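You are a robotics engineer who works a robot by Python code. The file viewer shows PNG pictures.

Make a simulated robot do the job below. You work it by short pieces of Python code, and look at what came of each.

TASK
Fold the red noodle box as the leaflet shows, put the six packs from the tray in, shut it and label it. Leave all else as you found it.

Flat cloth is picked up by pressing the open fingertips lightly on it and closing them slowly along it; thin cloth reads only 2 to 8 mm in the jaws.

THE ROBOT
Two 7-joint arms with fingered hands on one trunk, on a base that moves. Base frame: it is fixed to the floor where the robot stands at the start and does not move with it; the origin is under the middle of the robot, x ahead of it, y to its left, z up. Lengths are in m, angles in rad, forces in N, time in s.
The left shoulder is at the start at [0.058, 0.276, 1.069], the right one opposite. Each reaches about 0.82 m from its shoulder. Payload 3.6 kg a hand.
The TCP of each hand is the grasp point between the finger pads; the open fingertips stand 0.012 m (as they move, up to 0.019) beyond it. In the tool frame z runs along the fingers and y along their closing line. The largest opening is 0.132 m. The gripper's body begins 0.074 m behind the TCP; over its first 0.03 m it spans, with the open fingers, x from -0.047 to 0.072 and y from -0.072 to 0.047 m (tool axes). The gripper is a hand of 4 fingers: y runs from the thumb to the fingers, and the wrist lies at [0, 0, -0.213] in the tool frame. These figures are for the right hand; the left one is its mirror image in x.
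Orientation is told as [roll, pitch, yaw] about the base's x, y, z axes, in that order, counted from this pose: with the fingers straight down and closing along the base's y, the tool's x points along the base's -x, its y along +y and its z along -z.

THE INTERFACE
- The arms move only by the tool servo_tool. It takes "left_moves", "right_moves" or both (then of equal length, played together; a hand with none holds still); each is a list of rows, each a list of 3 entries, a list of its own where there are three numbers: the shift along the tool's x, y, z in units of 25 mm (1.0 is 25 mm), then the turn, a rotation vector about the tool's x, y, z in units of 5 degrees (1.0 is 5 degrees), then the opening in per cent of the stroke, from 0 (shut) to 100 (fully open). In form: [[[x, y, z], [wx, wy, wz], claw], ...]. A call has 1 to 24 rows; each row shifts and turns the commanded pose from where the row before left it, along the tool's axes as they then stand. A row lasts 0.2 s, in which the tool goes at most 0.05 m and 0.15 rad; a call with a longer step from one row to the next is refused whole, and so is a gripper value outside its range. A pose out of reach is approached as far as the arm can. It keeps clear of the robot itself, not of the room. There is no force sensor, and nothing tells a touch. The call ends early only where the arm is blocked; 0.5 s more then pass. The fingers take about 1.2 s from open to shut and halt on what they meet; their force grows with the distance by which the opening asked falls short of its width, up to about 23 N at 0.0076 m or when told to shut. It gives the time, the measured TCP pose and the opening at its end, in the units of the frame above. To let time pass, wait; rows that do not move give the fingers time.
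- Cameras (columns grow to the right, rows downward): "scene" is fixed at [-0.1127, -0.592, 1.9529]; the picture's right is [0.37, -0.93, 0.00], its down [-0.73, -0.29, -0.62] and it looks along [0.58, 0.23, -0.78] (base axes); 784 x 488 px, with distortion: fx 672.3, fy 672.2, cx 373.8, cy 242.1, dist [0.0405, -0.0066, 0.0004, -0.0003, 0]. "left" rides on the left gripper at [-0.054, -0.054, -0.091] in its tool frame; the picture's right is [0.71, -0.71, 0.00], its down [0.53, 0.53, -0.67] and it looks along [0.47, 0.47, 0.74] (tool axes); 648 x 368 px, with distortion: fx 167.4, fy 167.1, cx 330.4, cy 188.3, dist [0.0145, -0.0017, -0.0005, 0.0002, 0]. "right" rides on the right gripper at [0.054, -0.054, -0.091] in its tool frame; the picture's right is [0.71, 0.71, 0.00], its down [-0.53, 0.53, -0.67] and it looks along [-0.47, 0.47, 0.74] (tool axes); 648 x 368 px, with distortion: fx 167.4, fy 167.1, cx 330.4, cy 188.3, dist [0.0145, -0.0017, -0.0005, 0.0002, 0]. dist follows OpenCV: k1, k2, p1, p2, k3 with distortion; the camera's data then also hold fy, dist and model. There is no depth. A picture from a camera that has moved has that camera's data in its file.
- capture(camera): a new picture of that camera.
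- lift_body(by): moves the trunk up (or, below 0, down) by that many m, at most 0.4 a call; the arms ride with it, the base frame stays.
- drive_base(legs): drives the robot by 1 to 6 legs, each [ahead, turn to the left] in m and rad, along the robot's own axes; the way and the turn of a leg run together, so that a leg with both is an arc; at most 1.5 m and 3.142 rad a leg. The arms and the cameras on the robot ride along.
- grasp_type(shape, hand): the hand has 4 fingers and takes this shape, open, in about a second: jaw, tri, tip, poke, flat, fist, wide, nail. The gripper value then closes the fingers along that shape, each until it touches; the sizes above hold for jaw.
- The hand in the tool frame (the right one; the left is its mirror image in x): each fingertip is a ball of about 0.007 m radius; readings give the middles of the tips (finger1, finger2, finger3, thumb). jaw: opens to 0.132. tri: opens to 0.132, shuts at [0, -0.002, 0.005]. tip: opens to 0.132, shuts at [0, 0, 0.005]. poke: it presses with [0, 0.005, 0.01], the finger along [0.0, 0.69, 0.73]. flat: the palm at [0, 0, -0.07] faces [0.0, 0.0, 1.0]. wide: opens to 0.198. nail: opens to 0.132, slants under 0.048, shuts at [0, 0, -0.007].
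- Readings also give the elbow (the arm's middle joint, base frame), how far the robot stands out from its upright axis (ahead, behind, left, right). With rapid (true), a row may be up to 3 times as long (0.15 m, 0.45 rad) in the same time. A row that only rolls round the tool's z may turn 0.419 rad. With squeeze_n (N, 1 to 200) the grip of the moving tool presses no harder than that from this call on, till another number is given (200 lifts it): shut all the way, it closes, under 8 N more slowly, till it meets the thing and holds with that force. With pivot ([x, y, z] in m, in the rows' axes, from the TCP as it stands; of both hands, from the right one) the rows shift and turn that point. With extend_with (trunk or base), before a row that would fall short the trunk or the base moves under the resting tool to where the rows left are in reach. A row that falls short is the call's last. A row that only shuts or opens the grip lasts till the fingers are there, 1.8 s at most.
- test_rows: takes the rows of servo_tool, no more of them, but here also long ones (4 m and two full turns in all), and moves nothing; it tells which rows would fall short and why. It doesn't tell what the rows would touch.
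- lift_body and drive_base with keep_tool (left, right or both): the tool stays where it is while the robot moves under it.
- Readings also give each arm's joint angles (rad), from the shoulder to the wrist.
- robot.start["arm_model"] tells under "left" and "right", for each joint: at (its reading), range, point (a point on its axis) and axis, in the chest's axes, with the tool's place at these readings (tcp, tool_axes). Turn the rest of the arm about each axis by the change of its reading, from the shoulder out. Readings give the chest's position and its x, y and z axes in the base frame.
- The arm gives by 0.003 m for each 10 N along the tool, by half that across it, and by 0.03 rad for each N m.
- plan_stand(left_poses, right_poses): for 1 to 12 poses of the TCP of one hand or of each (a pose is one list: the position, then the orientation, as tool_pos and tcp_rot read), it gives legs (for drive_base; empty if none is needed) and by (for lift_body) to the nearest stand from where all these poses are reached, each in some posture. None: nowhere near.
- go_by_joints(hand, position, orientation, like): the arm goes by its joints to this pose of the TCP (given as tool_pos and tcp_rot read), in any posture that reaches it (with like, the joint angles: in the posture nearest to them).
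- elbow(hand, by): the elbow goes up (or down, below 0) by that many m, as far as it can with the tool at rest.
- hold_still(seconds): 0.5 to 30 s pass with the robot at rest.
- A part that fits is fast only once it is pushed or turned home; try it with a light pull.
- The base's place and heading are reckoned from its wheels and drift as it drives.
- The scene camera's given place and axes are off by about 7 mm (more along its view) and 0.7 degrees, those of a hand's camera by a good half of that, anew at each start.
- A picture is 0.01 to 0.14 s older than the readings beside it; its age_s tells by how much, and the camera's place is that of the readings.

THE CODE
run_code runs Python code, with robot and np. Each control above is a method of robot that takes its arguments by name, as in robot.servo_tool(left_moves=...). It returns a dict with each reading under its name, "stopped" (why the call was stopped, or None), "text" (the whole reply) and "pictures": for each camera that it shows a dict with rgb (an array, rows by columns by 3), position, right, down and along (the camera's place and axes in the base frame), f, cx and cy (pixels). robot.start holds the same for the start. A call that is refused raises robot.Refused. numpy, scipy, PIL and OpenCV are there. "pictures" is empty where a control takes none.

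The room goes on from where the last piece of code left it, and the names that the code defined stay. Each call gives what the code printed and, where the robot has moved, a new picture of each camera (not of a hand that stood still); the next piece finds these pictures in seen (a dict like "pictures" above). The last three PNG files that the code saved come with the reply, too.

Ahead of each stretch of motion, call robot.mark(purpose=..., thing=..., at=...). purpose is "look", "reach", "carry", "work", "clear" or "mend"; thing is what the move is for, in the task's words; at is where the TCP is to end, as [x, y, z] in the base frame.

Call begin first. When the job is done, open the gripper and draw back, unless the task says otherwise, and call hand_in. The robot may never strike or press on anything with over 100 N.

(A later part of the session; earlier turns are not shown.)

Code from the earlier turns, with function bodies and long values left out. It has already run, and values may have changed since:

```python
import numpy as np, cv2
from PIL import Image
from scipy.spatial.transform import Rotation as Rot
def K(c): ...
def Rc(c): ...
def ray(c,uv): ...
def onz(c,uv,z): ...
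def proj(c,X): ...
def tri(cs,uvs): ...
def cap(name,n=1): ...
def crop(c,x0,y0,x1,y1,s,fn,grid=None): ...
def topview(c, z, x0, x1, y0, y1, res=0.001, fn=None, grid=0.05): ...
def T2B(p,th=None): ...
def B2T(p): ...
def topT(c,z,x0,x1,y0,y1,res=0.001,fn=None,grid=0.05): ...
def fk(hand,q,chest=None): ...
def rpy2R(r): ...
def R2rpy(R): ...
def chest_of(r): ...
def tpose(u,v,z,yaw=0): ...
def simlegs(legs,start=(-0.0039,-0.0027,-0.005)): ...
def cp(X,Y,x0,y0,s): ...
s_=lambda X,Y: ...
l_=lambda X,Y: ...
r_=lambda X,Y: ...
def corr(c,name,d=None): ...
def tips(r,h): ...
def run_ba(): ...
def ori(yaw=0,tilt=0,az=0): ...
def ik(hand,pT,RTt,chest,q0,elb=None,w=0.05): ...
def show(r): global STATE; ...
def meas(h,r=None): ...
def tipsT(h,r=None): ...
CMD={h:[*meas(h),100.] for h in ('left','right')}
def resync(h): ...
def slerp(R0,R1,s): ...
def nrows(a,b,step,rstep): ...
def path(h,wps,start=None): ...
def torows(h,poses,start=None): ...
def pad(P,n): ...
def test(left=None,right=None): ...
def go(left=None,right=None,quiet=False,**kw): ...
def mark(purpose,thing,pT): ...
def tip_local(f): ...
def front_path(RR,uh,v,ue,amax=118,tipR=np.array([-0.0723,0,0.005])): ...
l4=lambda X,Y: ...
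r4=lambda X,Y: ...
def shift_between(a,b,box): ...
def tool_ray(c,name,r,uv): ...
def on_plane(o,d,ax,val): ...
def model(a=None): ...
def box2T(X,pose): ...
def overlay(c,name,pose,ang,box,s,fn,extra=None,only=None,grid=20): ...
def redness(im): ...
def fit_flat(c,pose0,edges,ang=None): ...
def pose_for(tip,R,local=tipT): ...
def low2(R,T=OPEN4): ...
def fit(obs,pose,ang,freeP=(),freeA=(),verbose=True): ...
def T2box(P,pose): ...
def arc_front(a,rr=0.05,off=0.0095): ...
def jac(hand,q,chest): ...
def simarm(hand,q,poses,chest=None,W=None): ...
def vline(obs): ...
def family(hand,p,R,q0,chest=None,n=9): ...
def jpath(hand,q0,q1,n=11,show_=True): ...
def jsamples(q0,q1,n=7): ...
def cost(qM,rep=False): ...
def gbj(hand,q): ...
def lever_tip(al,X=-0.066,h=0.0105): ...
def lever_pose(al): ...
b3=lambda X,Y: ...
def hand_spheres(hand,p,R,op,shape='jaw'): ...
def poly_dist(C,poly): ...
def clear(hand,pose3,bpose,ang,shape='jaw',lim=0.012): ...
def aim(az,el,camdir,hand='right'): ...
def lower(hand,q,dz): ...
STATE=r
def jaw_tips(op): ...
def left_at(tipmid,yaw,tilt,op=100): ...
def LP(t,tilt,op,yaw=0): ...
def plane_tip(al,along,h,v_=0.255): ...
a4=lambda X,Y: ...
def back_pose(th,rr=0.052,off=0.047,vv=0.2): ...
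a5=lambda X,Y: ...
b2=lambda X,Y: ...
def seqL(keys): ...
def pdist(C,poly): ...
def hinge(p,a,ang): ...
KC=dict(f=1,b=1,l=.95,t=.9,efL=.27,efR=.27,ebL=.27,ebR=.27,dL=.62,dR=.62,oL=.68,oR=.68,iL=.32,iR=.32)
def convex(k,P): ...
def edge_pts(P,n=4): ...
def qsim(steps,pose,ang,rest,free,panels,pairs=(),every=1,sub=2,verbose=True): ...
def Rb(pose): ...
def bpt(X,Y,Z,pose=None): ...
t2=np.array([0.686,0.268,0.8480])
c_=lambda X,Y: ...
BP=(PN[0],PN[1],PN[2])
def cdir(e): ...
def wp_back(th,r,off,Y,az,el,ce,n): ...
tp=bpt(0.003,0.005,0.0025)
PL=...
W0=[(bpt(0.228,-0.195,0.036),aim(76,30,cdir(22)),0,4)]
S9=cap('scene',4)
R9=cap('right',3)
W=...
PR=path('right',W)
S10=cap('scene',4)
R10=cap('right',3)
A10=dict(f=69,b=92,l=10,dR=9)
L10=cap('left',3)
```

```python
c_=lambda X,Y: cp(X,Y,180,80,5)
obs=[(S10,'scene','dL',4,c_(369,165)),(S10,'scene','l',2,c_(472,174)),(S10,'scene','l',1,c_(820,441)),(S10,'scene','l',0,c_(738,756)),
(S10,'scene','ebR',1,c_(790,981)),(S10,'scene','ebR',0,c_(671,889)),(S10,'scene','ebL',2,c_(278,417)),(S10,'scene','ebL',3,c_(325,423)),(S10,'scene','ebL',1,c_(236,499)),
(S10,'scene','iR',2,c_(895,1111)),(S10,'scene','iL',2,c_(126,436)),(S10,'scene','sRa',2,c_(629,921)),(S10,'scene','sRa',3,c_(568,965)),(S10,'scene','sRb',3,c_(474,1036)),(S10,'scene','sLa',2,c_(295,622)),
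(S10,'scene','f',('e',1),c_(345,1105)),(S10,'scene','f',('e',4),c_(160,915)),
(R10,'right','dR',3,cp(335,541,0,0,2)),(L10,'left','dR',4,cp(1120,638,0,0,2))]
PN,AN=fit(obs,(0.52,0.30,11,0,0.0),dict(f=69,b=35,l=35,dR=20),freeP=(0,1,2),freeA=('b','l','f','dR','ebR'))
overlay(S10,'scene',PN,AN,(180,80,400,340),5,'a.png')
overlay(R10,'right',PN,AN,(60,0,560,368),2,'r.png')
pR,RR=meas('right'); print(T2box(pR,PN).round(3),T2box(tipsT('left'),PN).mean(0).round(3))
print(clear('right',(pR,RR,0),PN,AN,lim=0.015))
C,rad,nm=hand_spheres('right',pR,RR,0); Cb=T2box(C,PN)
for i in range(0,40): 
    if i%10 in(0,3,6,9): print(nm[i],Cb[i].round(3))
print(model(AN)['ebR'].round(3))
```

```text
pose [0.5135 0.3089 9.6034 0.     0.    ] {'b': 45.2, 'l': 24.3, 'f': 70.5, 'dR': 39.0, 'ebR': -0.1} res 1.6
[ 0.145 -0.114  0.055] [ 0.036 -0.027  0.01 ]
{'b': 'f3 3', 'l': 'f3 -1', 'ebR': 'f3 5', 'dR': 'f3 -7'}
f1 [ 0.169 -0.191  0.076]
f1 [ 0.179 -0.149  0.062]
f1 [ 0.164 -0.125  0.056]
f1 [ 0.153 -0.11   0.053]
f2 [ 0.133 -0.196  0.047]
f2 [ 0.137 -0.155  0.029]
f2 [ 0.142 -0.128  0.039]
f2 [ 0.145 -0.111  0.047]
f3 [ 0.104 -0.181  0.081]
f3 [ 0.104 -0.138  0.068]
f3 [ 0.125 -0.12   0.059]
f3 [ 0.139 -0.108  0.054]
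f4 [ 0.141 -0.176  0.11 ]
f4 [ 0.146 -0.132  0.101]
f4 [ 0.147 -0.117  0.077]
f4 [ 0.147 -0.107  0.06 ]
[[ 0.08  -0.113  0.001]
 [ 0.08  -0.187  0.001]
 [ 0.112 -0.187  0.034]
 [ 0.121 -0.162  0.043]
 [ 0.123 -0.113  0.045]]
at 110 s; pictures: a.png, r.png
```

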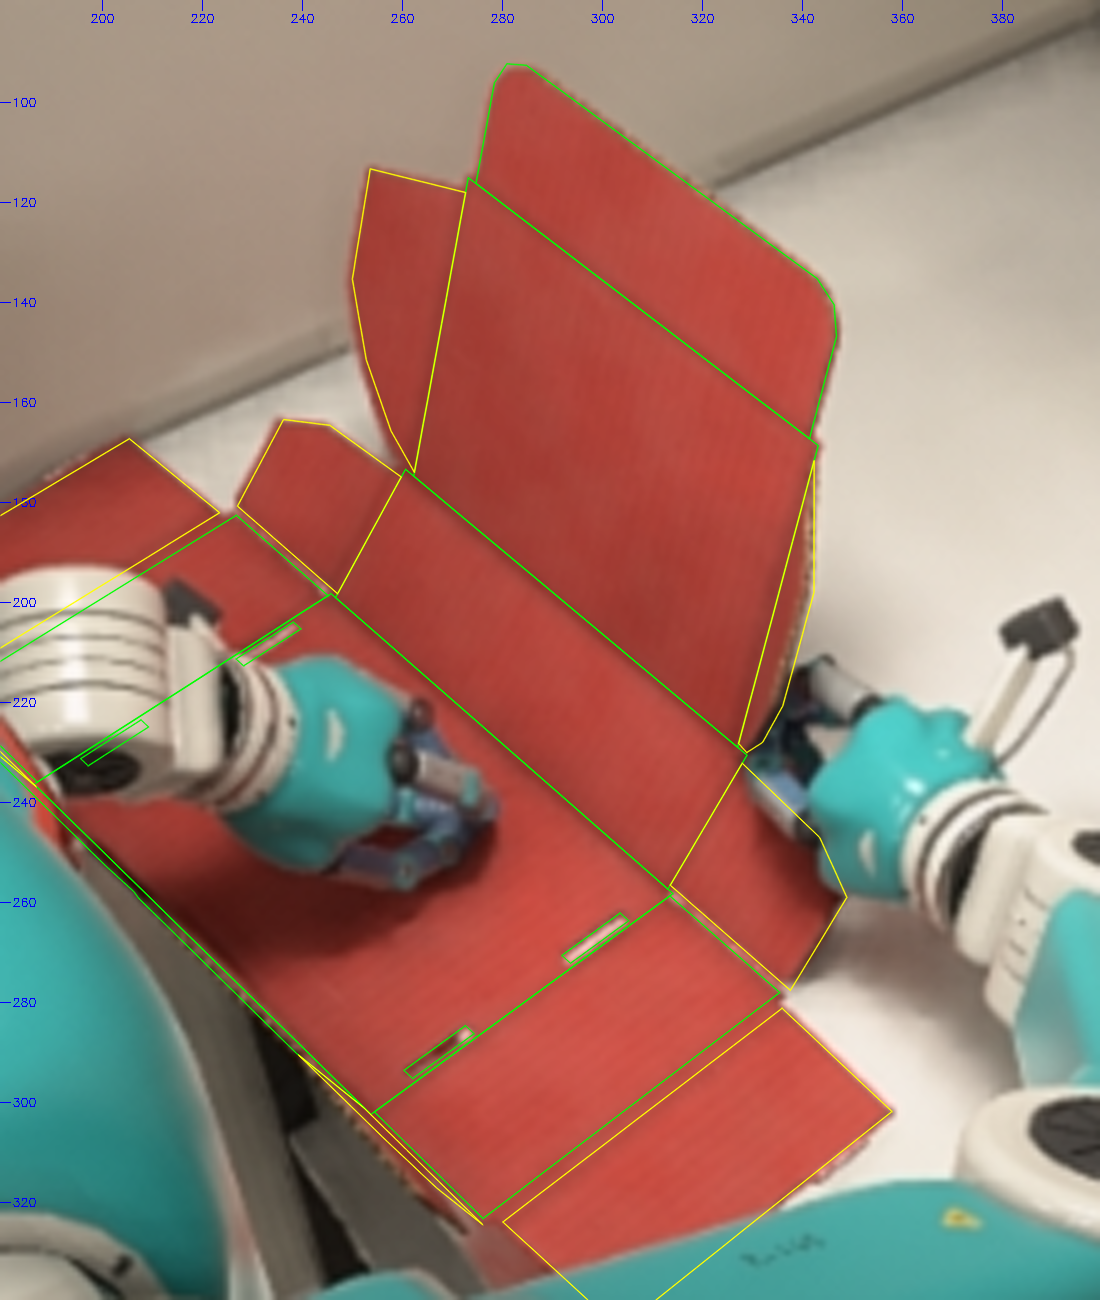

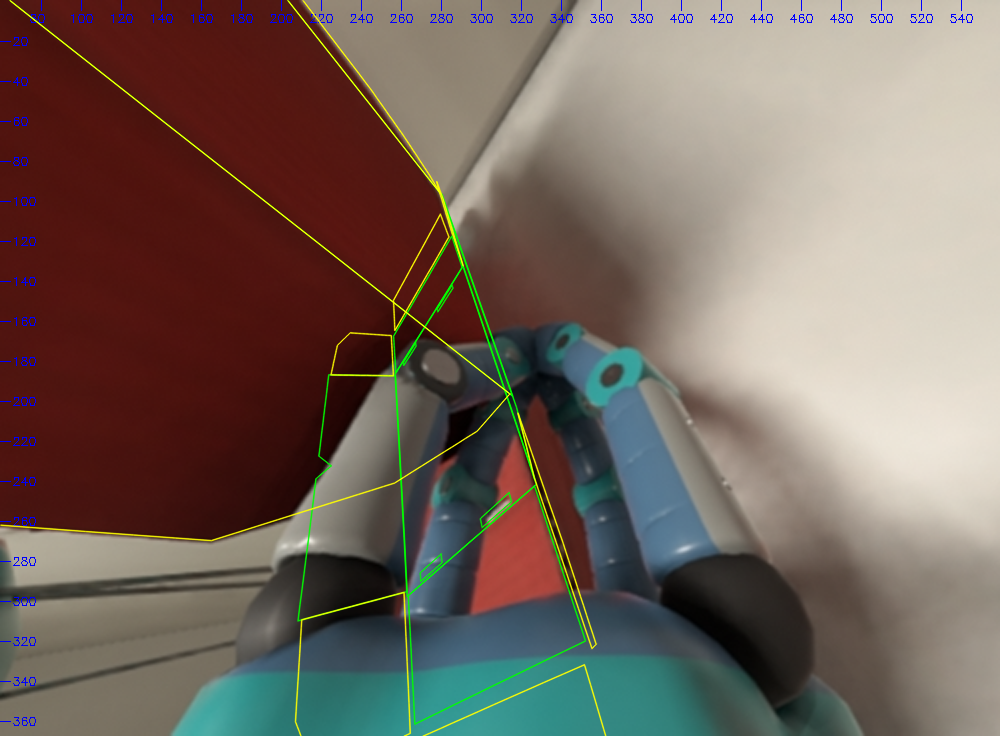

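```python
BP=tuple(PN[:3]); resync('right'); CMD['right'][2]=0
tpin=CMD['left'][0]+low2(CMD['left'][1],jaw_tips(0)); print(tpin)
pin2=(*left_at(tpin+[0,0,0.0055],0,49,0),0)
print(clear('left',pin2,BP,dict(f=70,b=45,l=24),lim=0.02))
def wp_lid(b,l,s,off,Y,az,el,ce,n):
    tb,tl=np.radians(b),np.radians(b+l)
    X=0.078+0.067*np.cos(tb)+s*np.cos(tl)+off*np.sin(tl); Z=0.067*np.sin(tb)+s*np.sin(tl)-off*np.cos(tl)
    R=aim(az+BP[2],el,Rb(BP)@cdir(ce))
    return (bpt(X,Y,Z)+R[:,2]*0.031,R,0,n)
W=[(bpt(0.158,-0.118,0.068),CMD['right'][1],0,2),wp_lid(56,27,0.032,0.043,-0.118,86,21,42,3),wp_lid(68,31,0.032,0.046,-0.095,88,22,54,3),wp_lid(82,35,0.030,0.047,-0.085,90,22,68,3),
   wp_lid(98,31,0.028,0.047,-0.08,90,20,78,3),wp_lid(114,16,0.026,0.047,-0.08,90,18,80,3),wp_lid(128,2,0.024,0.046,-0.08,90,16,80,3)]
PR=path('right',W)
KC.update(dL=0.4,dR=0.4)
a1,r1,lg=qsim([[('right',P,'jaw'),('left',pin2,'jaw')] for P in PR],BP,dict(f=70,b=45,l=24,dR=45),dict(b=18,l=9,dR=14),['b','l','dR','ebR','t'],['b','l','dR','ebR','t'])
print(r1)
def lidcoords(P,a):
    C,rad,nm=hand_spheres('right',*P); Cb=T2box(C,BP); tb,tl=np.radians(a['b']),np.radians(a['b']+a['l'])
    d=Cb[:,[0,2]]-[0.078+0.067*np.cos(tb),0.067*np.sin(tb)]
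    return d@[np.cos(tl),np.sin(tl)],d@[np.sin(tl),-np.cos(tl)],Cb[:,1]
for P,a,(q,e) in zip(PR,lg,simarm('right',STATE['right_joint angles'],PR)):
    s,o,Y=lidcoords(P,a); print(P[0].round(3),q.round(2),'f3 knuckle s,off,Y',np.round([s[23],o[23],Y[23]],3),'base',np.round([s[20],o[20],Y[20]],3))
PL=seqL([(tpin,0,38,0,0),(tpin,0,49,0,8)])
for q,e in simarm('left',STATE['left_joint angles'],PL)[::7]: print(q.round(2),e.round(3))
test(PL,PR)
```

```text
[0.54967547 0.28823292 0.8448    ]
{'base': 'f1 -1', 'f': 'neck 12', 'table': 'f1 2'}
0 {'b': 48, 'l': 15, 'dR': 47, 'ebR': 0, 't': 0} ['dR/r:f3']
1 {'b': 44, 'l': 17, 'dR': 49, 'ebR': 0, 't': 0} ['dR/r:f3']
2 {'b': 49, 'l': 19, 'dR': 49, 'ebR': 0, 't': 0} ['l/r:f3', 'dR/r:f3']
3 {'b': 57, 'l': 21, 'dR': 34, 'ebR': 0, 't': 0} ['dR/r:f3']
4 {'b': 60, 'l': 21, 'dR': 21, 'ebR': 0, 't': 0} ['dR/r:f3']
5 {'b': 65, 'l': 22, 'dR': 17, 'ebR': 0, 't': 0} ['l/r:f3', 'dR/r:f3']
6 {'b': 69, 'l': 23, 'dR': 16, 'ebR': 0, 't': 0} ['l/r:f3']
7 {'b': 72, 'l': 24, 'dR': 16, 'ebR': 0, 't': 0} ['l/r:f3']
8 {'b': 77, 'l': 25, 'dR': 16, 'ebR': 0, 't': 0} ['l/r:f3']
9 {'b': 81, 'l': 26, 'dR': 16, 'ebR': 0, 't': 0} ['l/r:f3']
10 {'b': 85, 'l': 27, 'dR': 16, 'ebR': 0, 't': 0} ['l/r:f3']
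11 {'b': 90, 'l': 27, 'dR': 16, 'ebR': 0, 't': 0} ['l/r:f3']
12 {'b': 95, 'l': 28, 'dR': 16, 'ebR': 0, 't': 0} ['l/r:f3']
13 {'b': 99, 'l': 29, 'dR': 16, 'ebR': 0, 't': 0} ['l/r:f3']
14 {'b': 103, 'l': 29, 'dR': 16, 'ebR': 0, 't': 0} ['l/r:f3']
15 {'b': 106, 'l': 30, 'dR': 16, 'ebR': 0, 't': 0} ['l/r:f3']
16 {'b': 111, 'l': 27, 'dR': 16, 'ebR': 0, 't': -1} ['l/r:f3', 't/l:wrist']
17 {'b': 117, 'l': 19, 'dR': 16, 'ebR': 0, 't': 0} ['l/r:f3', 't/l:wrist']
18 {'b': 122, 'l': 8, 'dR': 16, 'ebR': 0, 't': 0} ['l/r:f3(-3)']
19 {'b': 125, 'l': 5, 'dR': 16, 'ebR': 0, 't': 0} ['b/l:f4', 'l/r:f3(-6)']
{'b': np.float64(63.12818136272778), 'l': 9, 'dR': np.float64(16.47167742323339), 'ebR': 0.0, 't': 0.0}
[0.682 0.22  0.904] [ 1.05  0.31 -1.6   0.89  0.12  0.6  -2.07] f3 knuckle s,off,Y [ 0.016 -0.021 -0.14 ] base [ 0.028 -0.028 -0.183]
[0.689 0.219 0.91 ] [ 1.07  0.31 -1.6   0.88  0.12  0.61 -2.05] f3 knuckle s,off,Y [ 0.025 -0.024 -0.142] base [ 0.037 -0.031 -0.185]
[0.689 0.229 0.911] [ 1.09  0.28 -1.63  0.84  0.11  0.63 -2.03] f3 knuckle s,off,Y [ 0.028 -0.014 -0.133] base [ 0.042 -0.018 -0.176]
[0.69  0.239 0.912] [ 1.12  0.24 -1.65  0.78  0.1   0.64 -2.  ] f3 knuckle s,off,Y [ 0.028  0.001 -0.124] base [ 0.043 -0.    -0.166]
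[0.69  0.248 0.913] [ 1.14  0.2  -1.67  0.72  0.1   0.67 -1.97] f3 knuckle s,off,Y [ 0.028  0.008 -0.114] base [ 0.044  0.008 -0.157]
[0.682 0.255 0.919] [ 1.15  0.21 -1.67  0.78  0.08  0.63 -2.02] f3 knuckle s,off,Y [ 0.028  0.01  -0.108] base [ 0.045  0.012 -0.15 ]
[0.675 0.261 0.925] [ 1.17  0.22 -1.66  0.83  0.06  0.6  -2.06] f3 knuckle s,off,Y [ 0.03   0.01  -0.102] base [ 0.047  0.014 -0.144]
[0.667 0.268 0.932] [ 1.18  0.23 -1.66  0.88  0.04  0.57 -2.1 ] f3 knuckle s,off,Y [ 0.032  0.01  -0.095] base [ 0.049  0.016 -0.137]
[0.657 0.269 0.936] [ 1.18  0.25 -1.65  0.94  0.01  0.53 -2.17] f3 knuckle s,off,Y [ 0.031  0.01  -0.094] base [ 0.048  0.018 -0.135]
[0.647 0.271 0.941] [ 1.18  0.27 -1.64  1.   -0.02  0.5  -2.23] f3 knuckle s,off,Y [ 0.032  0.01  -0.092] base [ 0.048  0.02  -0.133]
[0.637 0.273 0.945] [ 1.18  0.28 -1.63  1.06 -0.05  0.47 -2.29] f3 knuckle s,off,Y [ 0.033  0.01  -0.09 ] base [ 0.049  0.022 -0.131]
[0.627 0.273 0.947] [ 1.16  0.3  -1.61  1.11 -0.08  0.44 -2.35] f3 knuckle s,off,Y [ 0.032  0.01  -0.089] base [ 0.047  0.023 -0.13 ]
[0.618 0.273 0.948] [ 1.15  0.31 -1.59  1.16 -0.1   0.41 -2.41] f3 knuckle s,off,Y [ 0.032  0.01  -0.088] base [ 0.045  0.024 -0.129]
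[0.608 0.273 0.949] [ 1.13  0.32 -1.57  1.21 -0.13  0.38 -2.47] f3 knuckle s,off,Y [ 0.033  0.01  -0.087] base [ 0.045  0.025 -0.128]
[0.603 0.273 0.948] [ 1.1   0.33 -1.56  1.22 -0.14  0.37 -2.49] f3 knuckle s,off,Y [ 0.032  0.01  -0.087] base [ 0.042  0.025 -0.128]
[0.597 0.272 0.946] [ 1.08  0.33 -1.55  1.24 -0.15  0.36 -2.52] f3 knuckle s,off,Y [ 0.031  0.01  -0.087] base [ 0.04   0.025 -0.129]
[0.591 0.271 0.944] [ 1.06  0.34 -1.54  1.26 -0.16  0.36 -2.54] f3 knuckle s,off,Y [ 0.031  0.01  -0.087] base [ 0.039  0.025 -0.129]
[0.587 0.27  0.941] [ 1.04  0.33 -1.52  1.26 -0.16  0.36 -2.56] f3 knuckle s,off,Y [ 0.029  0.01  -0.086] base [ 0.037  0.024 -0.129]
[0.582 0.27  0.938] [ 1.01  0.33 -1.51  1.26 -0.16  0.36 -2.58] f3 knuckle s,off,Y [ 0.029  0.008 -0.086] base [ 0.038  0.021 -0.128]
[0.578 0.269 0.935] [ 0.99  0.33 -1.5   1.27 -0.17  0.36 -2.6 ] f3 knuckle s,off,Y [ 0.028  0.005 -0.086] base [ 0.038  0.018 -0.128]
[-0.05  0.26 -0.62  2.02 -0.16 -1.22 -1.81] [0.165 0.427 0.974]
[-0.14  0.28 -0.65  2.01 -0.32 -0.99 -1.74] [0.135 0.427 0.975]
left 8 every row is in reach
left 
right 20 every row is in reach
right
at 110 s; pictures: scene
```

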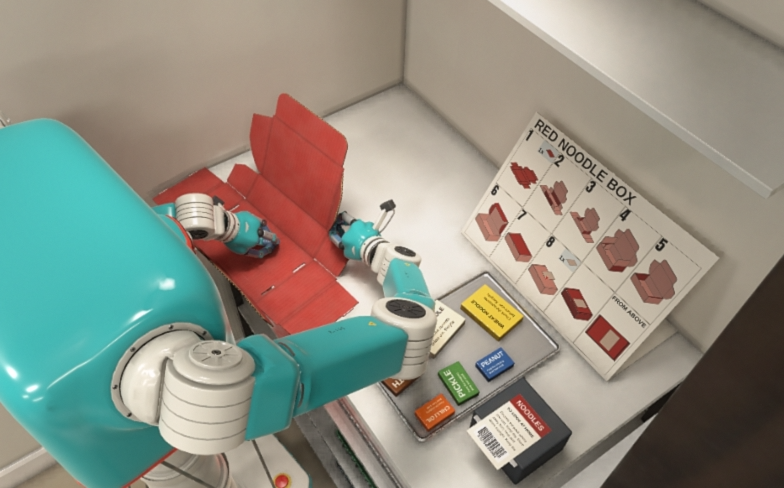

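```python
mark('mend','back wall of the red noodle box',PR[9][0])
PRrest=PR[10:]
r=go(None,PR[:10])
S11=cap('scene',4); R11=cap('right',3)
A11=dict(f=70,b=81,l=26,dR=16)
overlay(S11,'scene',BP,A11,(160,60,440,350),4,'b.png')
overlay(R11,'right',BP,A11,(60,0,560,368),2,'r.png')
```

```text
left p [0.5501 0.2888 0.8562] z [ 0.62 -0.   -0.78] y [-0.56 -0.7  -0.44] open 0.0 elb [0.171 0.427 0.972] q [-0.04  0.26 -0.62  2.05 -0.14 -1.27 -1.83]
right p [0.6429 0.2733 0.9394] z [-0.15  0.91 -0.38] y [ 0.35 -0.31 -0.89] open 0.0 elb [ 0.559 -0.144  1.168] q [ 1.2   0.27 -1.66  1.02  0.    0.49 -2.25]
chest [0.194 0.08  1.278] t 112.7
right joints allow a turn about the tool's z of [5.76, -1.222]
 err right [-4.1  2.3 -1.2] [-0.2 -0.3  0.4]
at 113 s; pictures: scene, right, b.png, r.png
```

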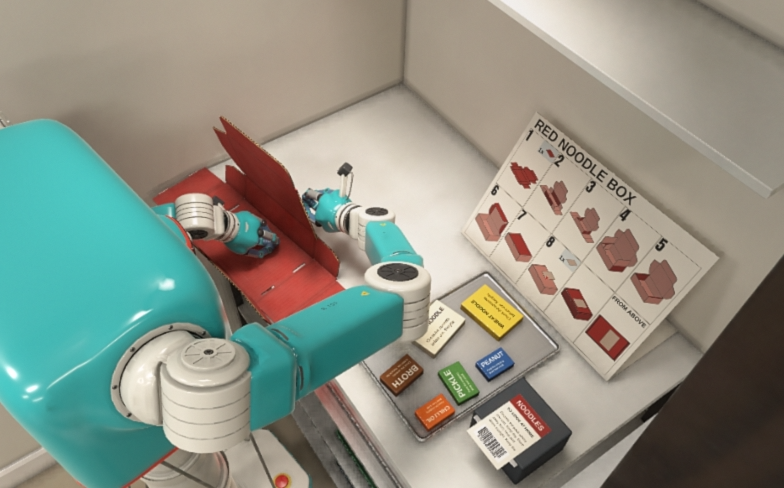

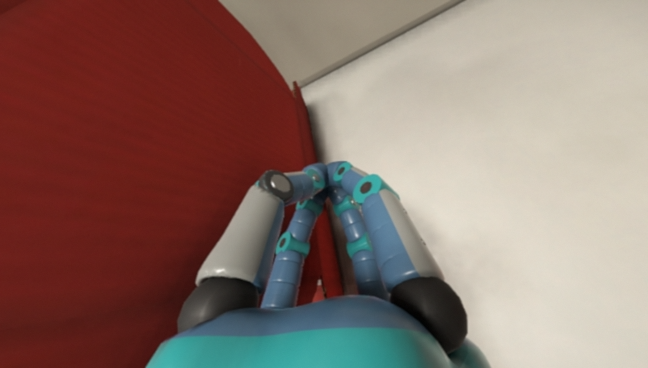

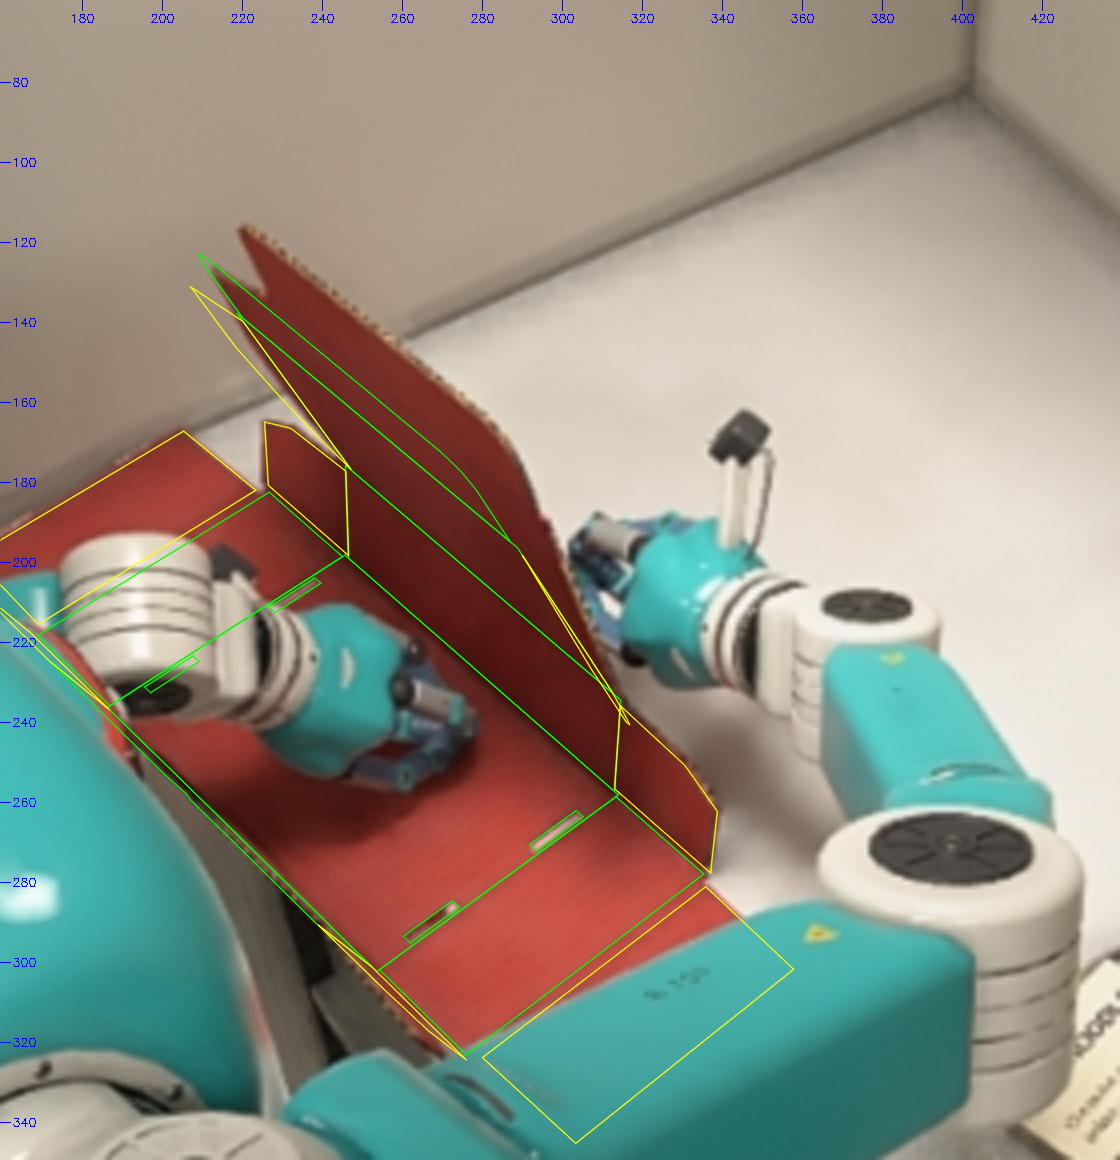

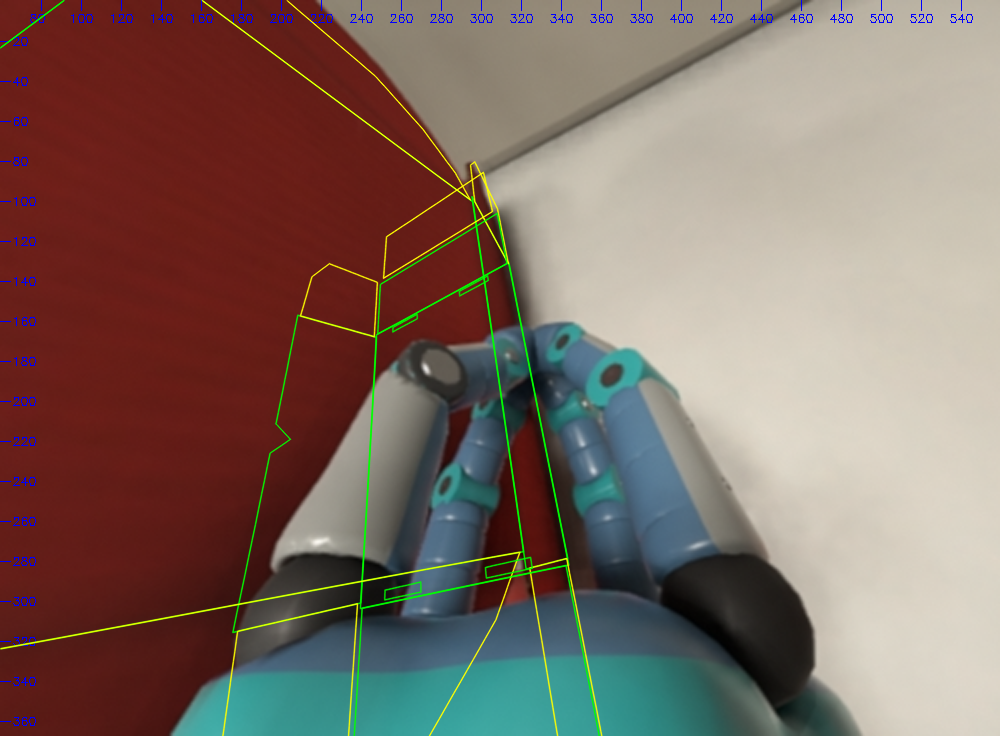

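```python
CMD['right'][0]=CMD['right'][0]-np.array([0.0067,-0.0032,0.0014]); CMD['right'][1]=Rot.from_rotvec(-np.radians([0.1,-0.2,-0.5])).as_matrix()@CMD['right'][1]
W=[wp_lid(92,22,0.030,0.047,-0.082,90,22,70,2),wp_lid(104,24,0.028,0.047,-0.08,90,20,78,3),wp_lid(114,18,0.026,0.047,-0.08,90,18,80,3),wp_lid(122,8,0.024,0.047,-0.08,90,16,80,3)]
PR=path('right',W)
PL=seqL([(tpin,0,38,0,0),(tpin+[0,0,0.0005],0,49,0,6)])
mark('work','back wall of the red noodle box',PR[-1][0])
r=go(PL,PR)
print(tipsT('left').round(4))
S12=cap('scene',4); R12=cap('right',3); L12=cap('left',3)
A12=dict(f=70,b=122,l=8,dR=16)
overlay(S12,'scene',BP,A12,(140,100,400,350),5,'b.png')
overlay(L12,'left',BP,A12,(0,0,648,368),2,'l.png')
```

```text
left p [0.548  0.2883 0.8566] z [ 0.76  0.   -0.65] y [-0.46 -0.7  -0.54] open 0.0 elb [0.136 0.425 0.975] q [-0.15  0.27 -0.65  2.04 -0.32 -1.   -1.76]
right p [0.586  0.2697 0.9407] z [-0.16  0.95 -0.27] y [ 0.6  -0.13 -0.79] open 0.0 elb [ 0.543 -0.182  1.125] q [ 1.01  0.34 -1.5   1.26 -0.17  0.37 -2.58]
chest [0.193 0.081 1.278] t 115.4
left joints allow a turn about the tool's z of [3.491, -1.047]
right joints allow a turn about the tool's z of [6.283, -1.047]
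 err left [-1.1  0.1  4.3] [ 0.2 -0.3 -0.1]
 err right [ 1.9 -0.2  1.5] [ 0.1 -0.2 -0.1]
[[0.5495 0.2916 0.8514]
 [0.5481 0.2852 0.8518]
 [0.5552 0.2837 0.8555]
 [0.5548 0.2907 0.8553]]
at 115 s; pictures: scene, right, left, b.png, l.png
```

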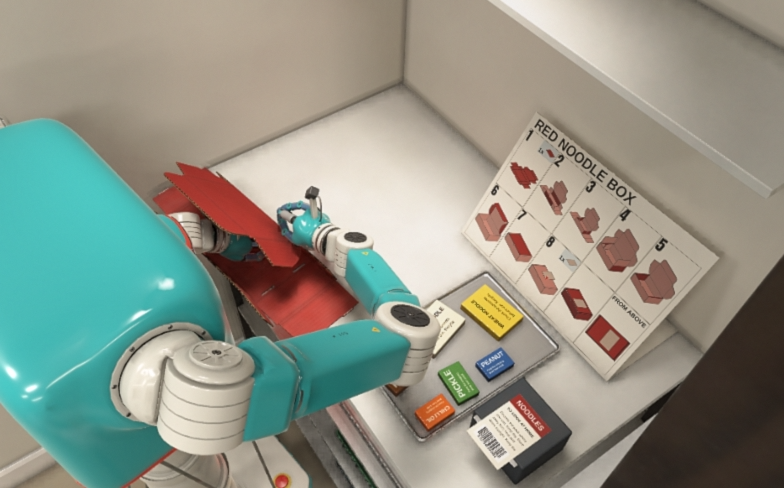

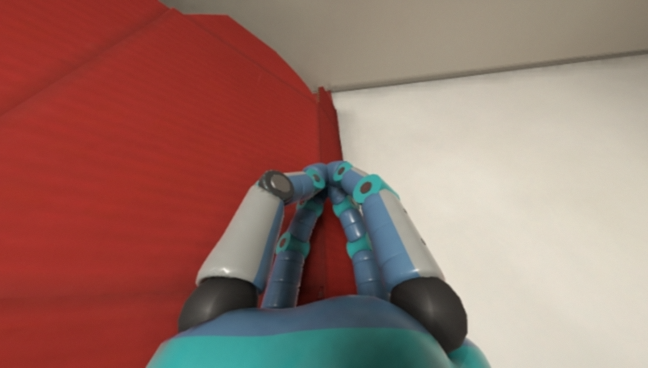

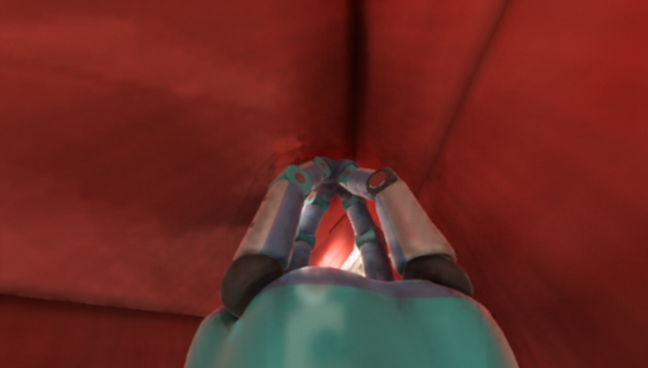

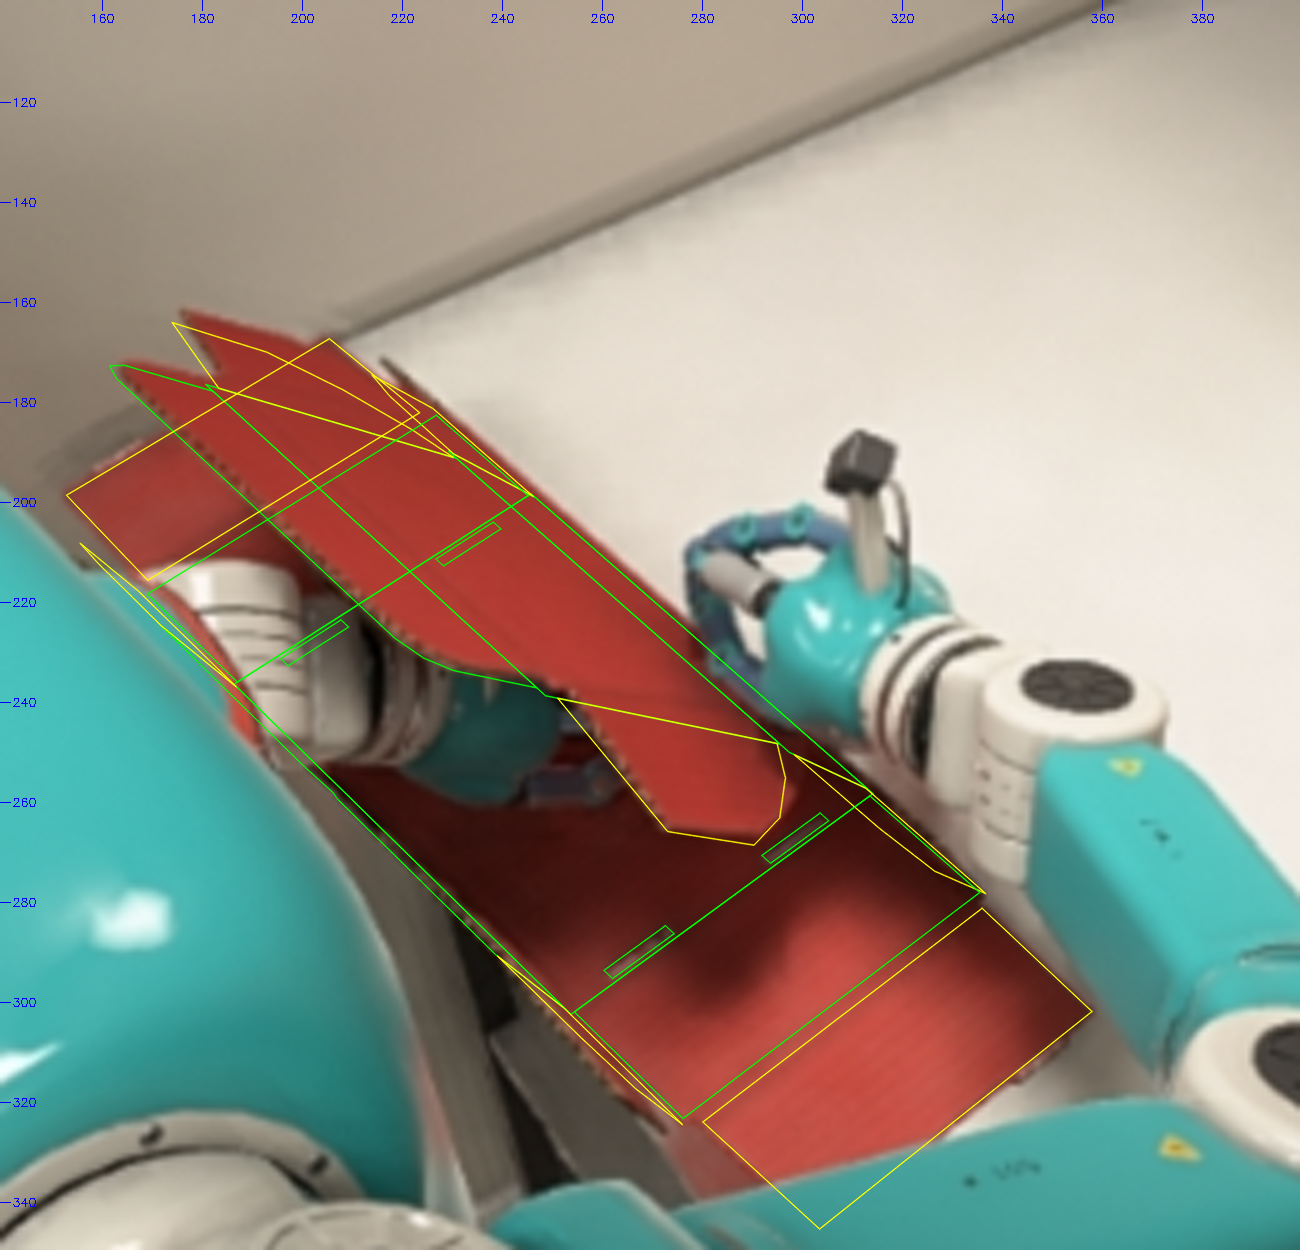

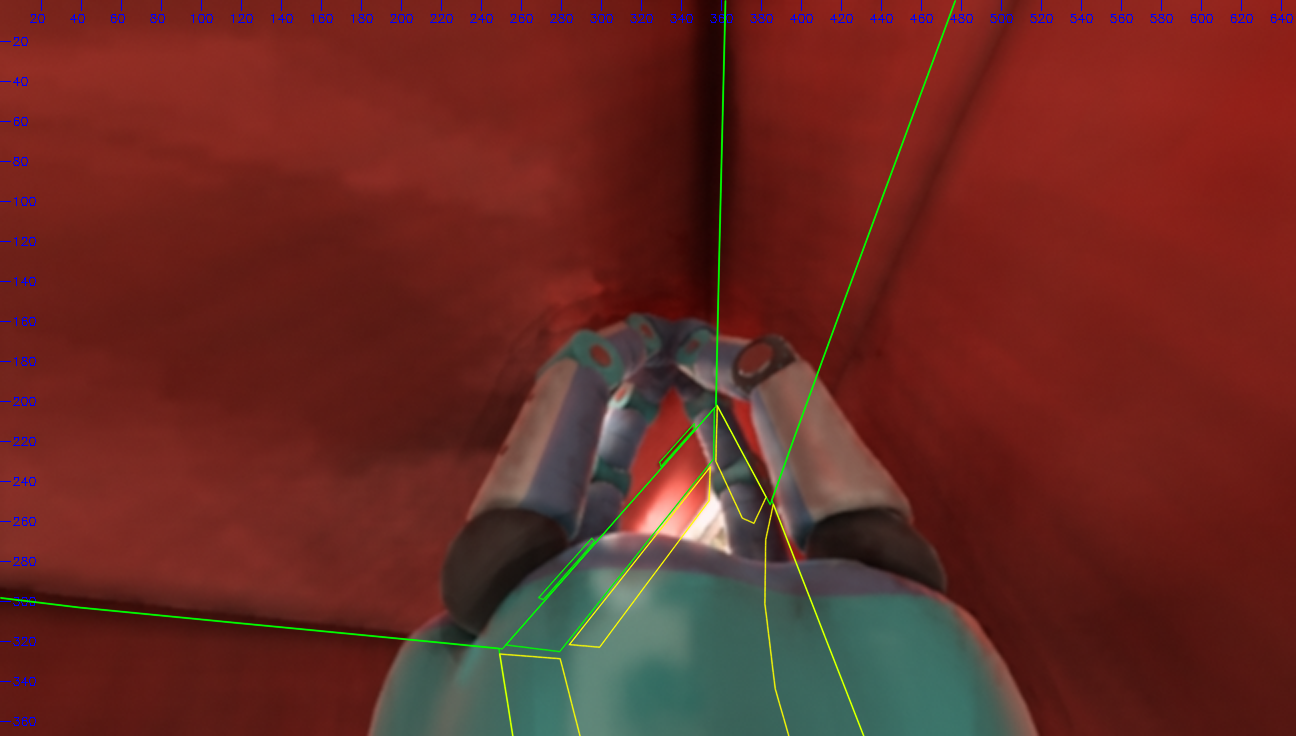

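```python
c_=lambda X,Y: cp(X,Y,140,100,5)
obs=[(S12,'scene','dL',4,c_(181,309)),(S12,'scene','ebL',2,c_(382,358)),(L12,'left','l',('e',3),cp(990,50,0,0,2)),(L12,'left','l',('e',3),cp(870,300,0,0,2)),(S12,'scene','t',('e',3),c_(300,555)),(S12,'scene','dR',4,c_(665,825))]
PN,AN=fit(obs,BP+(0,0),A12,freeP=(),freeA=('b','l','t','dR'))
print(clear('left',(*meas('left'),0),BP,AN,lim=0.03)); print(clear('right',(*meas('right'),0),BP,AN,lim=0.02))
for b in (120,124,128): print(b,clear('left',(*meas('left'),0),BP,dict(AN,b=b,l=AN['b']+AN['l']-b),lim=0.015))
s,o,Y=lidcoords((*meas('right'),0),AN); print(np.round([s[23],o[23],Y[23]],3),np.round([s[13],o[13],Y[13]],3))
```

```text
pose [0.5135 0.3089 9.6034 0.     0.    ] {'b': 114.0, 'l': 17.1, 't': 7.2, 'dR': 23.1} res 1.2
{'base': 'f2 -1', 'f': 'neck 10', 'b': 'f4 12', 'l': 'body 10', 't': 'wrist 14', 'table': 'f2 2'}
{'b': 'f3 18', 'l': 'f3 -7', 'dR': 'f3 -1'}
120 {'base': 'f2 -1', 'f': 'neck 10', 'b': 'f4 5', 'l': 'body 3', 't': 'wrist 7', 'table': 'f2 2'}
124 {'base': 'f2 -1', 'f': 'neck 10', 'b': 'f4 1', 'l': 'body -2', 't': 'wrist 2', 'table': 'f2 2'}
128 {'base': 'f2 -1', 'f': 'neck 10', 'b': 'f4 -2', 'l': 'body -6', 't': 'wrist -2', 'table': 'f2 2'}
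[ 0.03   0.003 -0.086] [-0.012  0.037 -0.089]
at 115 s; pictures: none, as the robot has not moved
```

```python
PR=path('right',[(CMD['right'][0]+Rb(BP)@np.array([-0.016,0,-0.014]),None,0,4)])
mark('work','back wall of the red noodle box',PR[-1][0])
r=go(None,PR)
print('left err',(meas('left')[0]-CMD['left'][0]).round(4))
S13=cap('scene',4); L13=cap('left',3)
A13=dict(f=70,b=126,l=10,dR=20,t=5)
overlay(S13,'scene',BP,A13,(140,100,400,350),5,'b.png')
overlay(L13,'left',BP,A13,(0,0,648,368),2,'l.png')
```

```text
left p [0.5476 0.2882 0.8566] z [ 0.77  0.   -0.64] y [-0.45 -0.7  -0.55] open 0.0 elb [0.13  0.424 0.975] q [-0.16  0.27 -0.65  2.03 -0.34 -0.98 -1.75]
right p [0.5719 0.2689 0.9305] z [-0.16  0.95 -0.28] y [ 0.6  -0.13 -0.79] open 0.0 elb [ 0.536 -0.184  1.118] q [ 0.98  0.34 -1.5   1.29 -0.18  0.35 -2.59]
chest [0.193 0.08  1.278] t 116.6
right joints allow a turn about the tool's z of [6.283, -1.047]
 err right [3.6 1.7 5.3] [-0.2  0.1  0. ]
left err [-0.0015 -0.0001  0.0043]
at 117 s; pictures: scene, right, b.png, l.png
```

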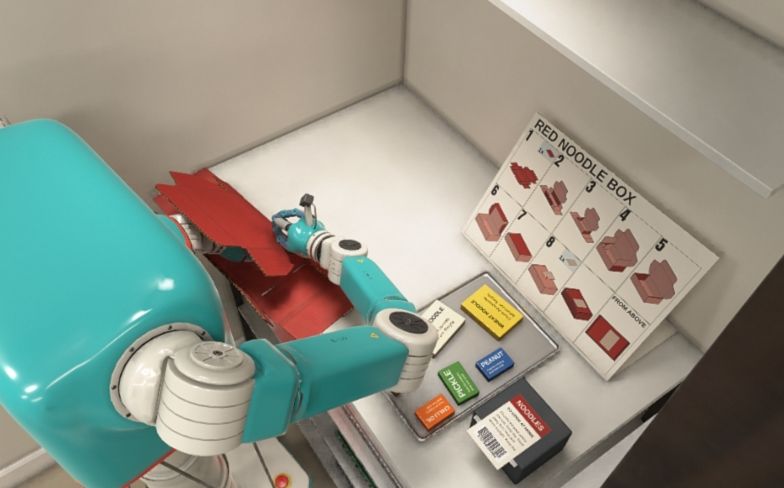

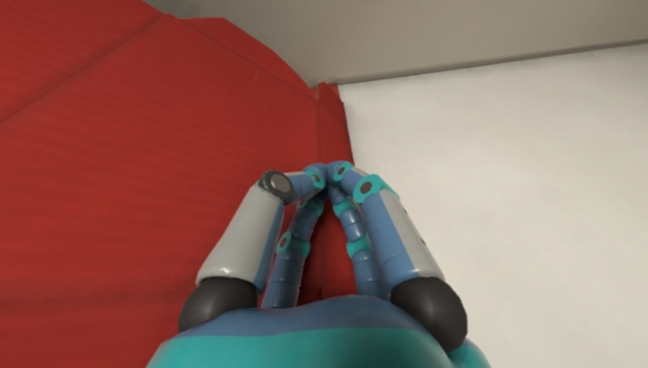

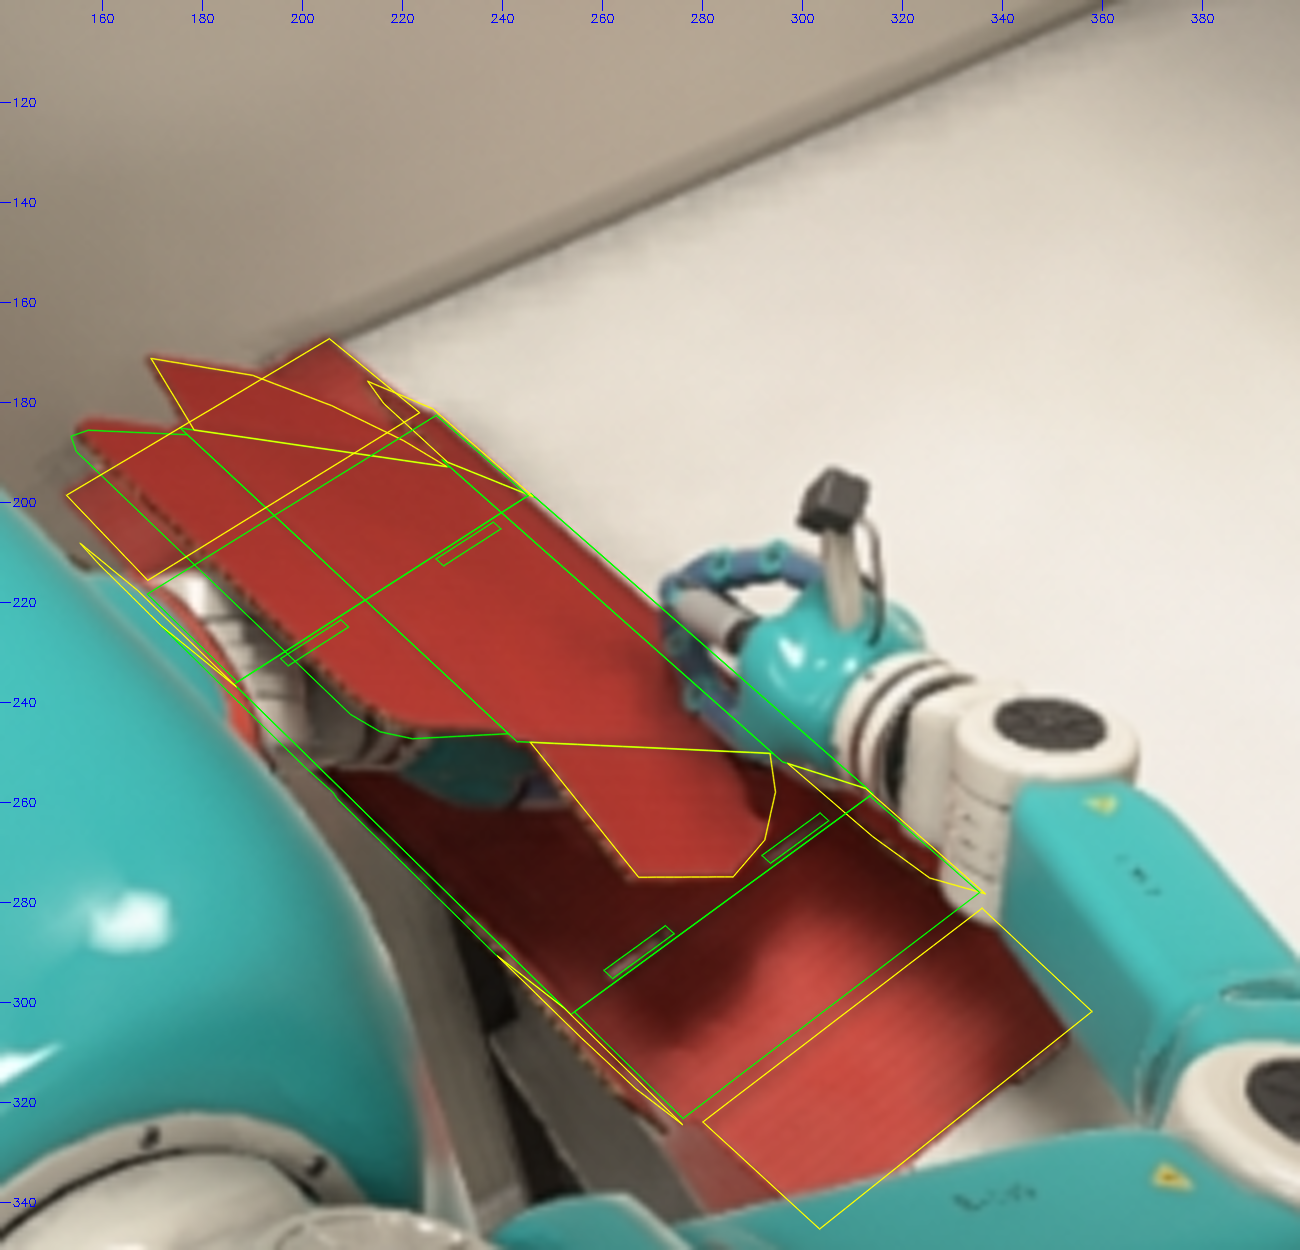

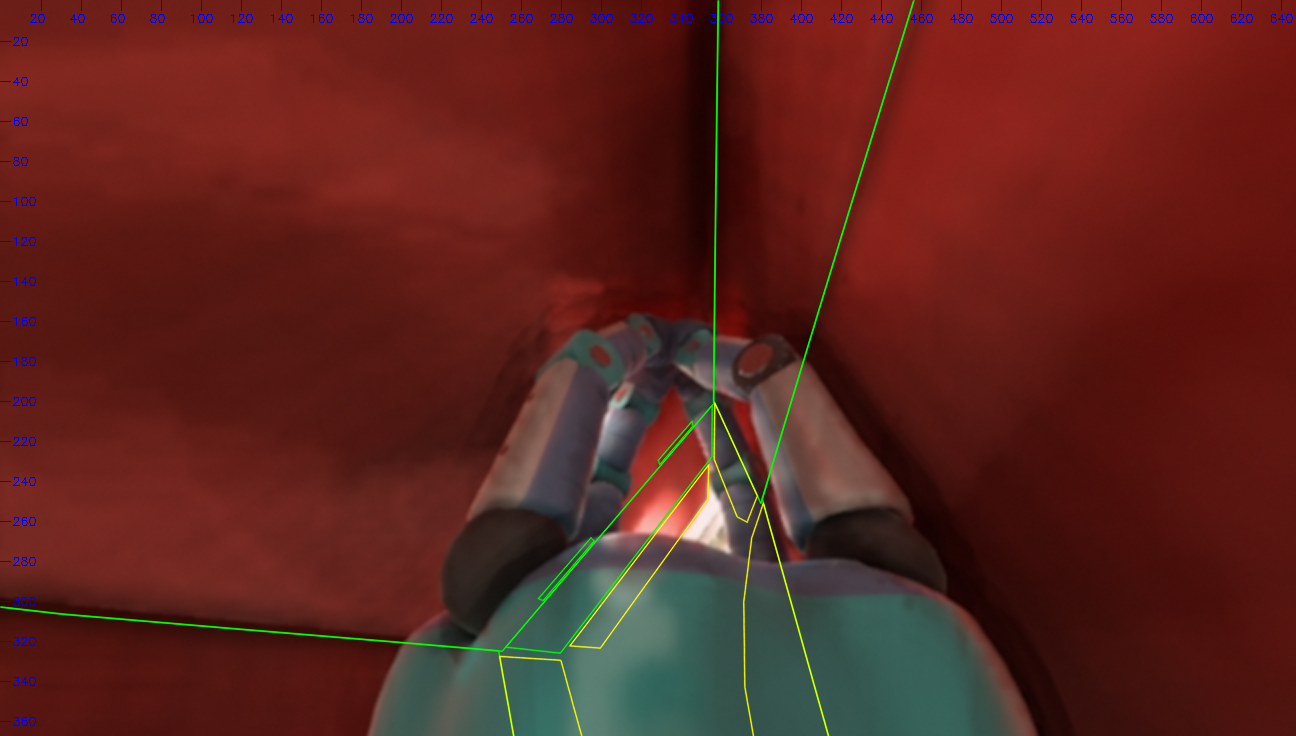

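```python
def ear_pt(which,wall,e,s,r,off):
    """box-frame point by an ear: s from its hinge, r up the hinge, off on its outer side"""
    sx=1 if which[1]=='b' else -1; sy=1 if which[2]=='L' else -1; t=np.radians(wall); e=np.radians(e)
    h=np.array([sx*np.cos(t),0,np.sin(t)]); n=np.array([-sx*np.sin(t),0,np.cos(t)]); w=np.array([0,sy,0.])
    return np.array([sx*0.078,sy*0.113,0])+r*h+s*(np.cos(e)*w+np.sin(e)*n)+off*(np.sin(e)*w-np.cos(e)*n)
def aimb(az,el,ce,hand='right'): return aim(az+BP[2],el,Rb(BP)@cdir(ce),hand)
W=[wp_lid(100,18,0.03,0.048,-0.085,90,20,70,4),wp_lid(75,12,0.03,0.05,-0.10,88,22,55,4),(bpt(0.165,-0.125,0.062),aimb(84,24,45),0,3),(bpt(0.135,-0.168,0.036),aimb(84,27,45),0,3)]
PR=path('right',W)
tpin2=bpt(0.028,0.028,0.0025)
PL=[tuple(CMD['left'])]*8+seqL([(tpin+[0,0,0.0005],0,49,0,0),(tpin+[0,0.004,0.011],0,45,0,1),(tpin2+[0,0,0.010],0,32,0,4),(tpin2,0,32,0,2)])
pin3=PL[-1]
a1,r1,lg=qsim([[('right',P,'jaw'),('left',Q,'jaw')] for P,Q in zip(pad(PR,len(PL)),PL)],BP,dict(f=70,b=120,l=10,dR=20),dict(b=63,l=9,dR=16),['b','l','dR','ebR'],['b','l','dR','ebR'],every=2)
for P,(q,e) in list(zip(PR,simarm('right',STATE['right_joint angles'],PR)))[::2]: print(P[0].round(3),q.round(2),e.round(3),{k:v for k,v in clear('right',P,BP,a1,lim=0.008).items() if k in('table','packs','oR','iR')})
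for q,e in simarm('left',STATE['left_joint angles'],PL)[8::3]: print(q.round(2),e.round(3))
print(clear('left',pin3,BP,a1,lim=0.03))
test(PL,PR)
```

```text
0 {'b': 125, 'l': 6, 'dR': 17, 'ebR': 0} ['b/l:f4', 'l/r:f3(-5)']
2 {'b': 59, 'l': 7, 'dR': 11, 'ebR': 0} ['dR/r:body']
4 {'b': 52, 'l': 4, 'dR': 6, 'ebR': 0} ['dR/r:body']
6 {'b': 37, 'l': 2, 'dR': 12, 'ebR': 0} ['dR/r:f2']
8 {'b': 29, 'l': -1, 'dR': -6, 'ebR': 0} ['dR/r:f2']
10 {'b': 29, 'l': -2, 'dR': -14, 'ebR': 0} ['dR/r:f2']
12 {'b': 64, 'l': 9, 'dR': 16, 'ebR': 2} ['ebR/r:f3']
14 {'b': 66, 'l': 9, 'dR': 16, 'ebR': 11} ['ebR/r:f3']
[0.58  0.268 0.931] [ 1.01  0.33 -1.52  1.25 -0.16  0.37 -2.55] [ 0.537 -0.18   1.123] {}
[0.604 0.269 0.941] [ 1.09  0.33 -1.56  1.2  -0.1   0.4  -2.42] [ 0.549 -0.17   1.146] {}
[0.63  0.268 0.941] [ 1.14  0.3  -1.6   1.09 -0.05  0.46 -2.31] [ 0.553 -0.157  1.157] {}
[0.657 0.265 0.929] [ 1.16  0.24 -1.63  0.92  0.    0.56 -2.19] [ 0.55  -0.14   1.156] {}
[0.68  0.247 0.917] [ 1.15  0.24 -1.66  0.83  0.04  0.6  -2.09] [ 0.55  -0.14   1.154] {}
[0.697 0.213 0.904] [ 1.14  0.31 -1.69  0.86  0.07  0.59 -2.01] [ 0.553 -0.162  1.154] {}
[0.682 0.182 0.887] [ 1.11  0.41 -1.7   1.01  0.06  0.53 -2.03] [ 0.554 -0.194  1.153] {}
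[-0.1   0.28 -0.63  2.06 -0.23 -1.12 -1.79] [0.147 0.429 0.974]
[-0.04  0.35 -0.54  2.09  0.   -1.31 -1.87] [0.164 0.456 0.98 ]
[-0.03  0.37 -0.51  2.07  0.06 -1.34 -1.89] [0.167 0.463 0.982]
{'base': 'f1 -6', 'table': 'f1 -3'}
left 15 every row is in reach
left 
right 14 every row is in reach
right
at 117 s; pictures: scene
```

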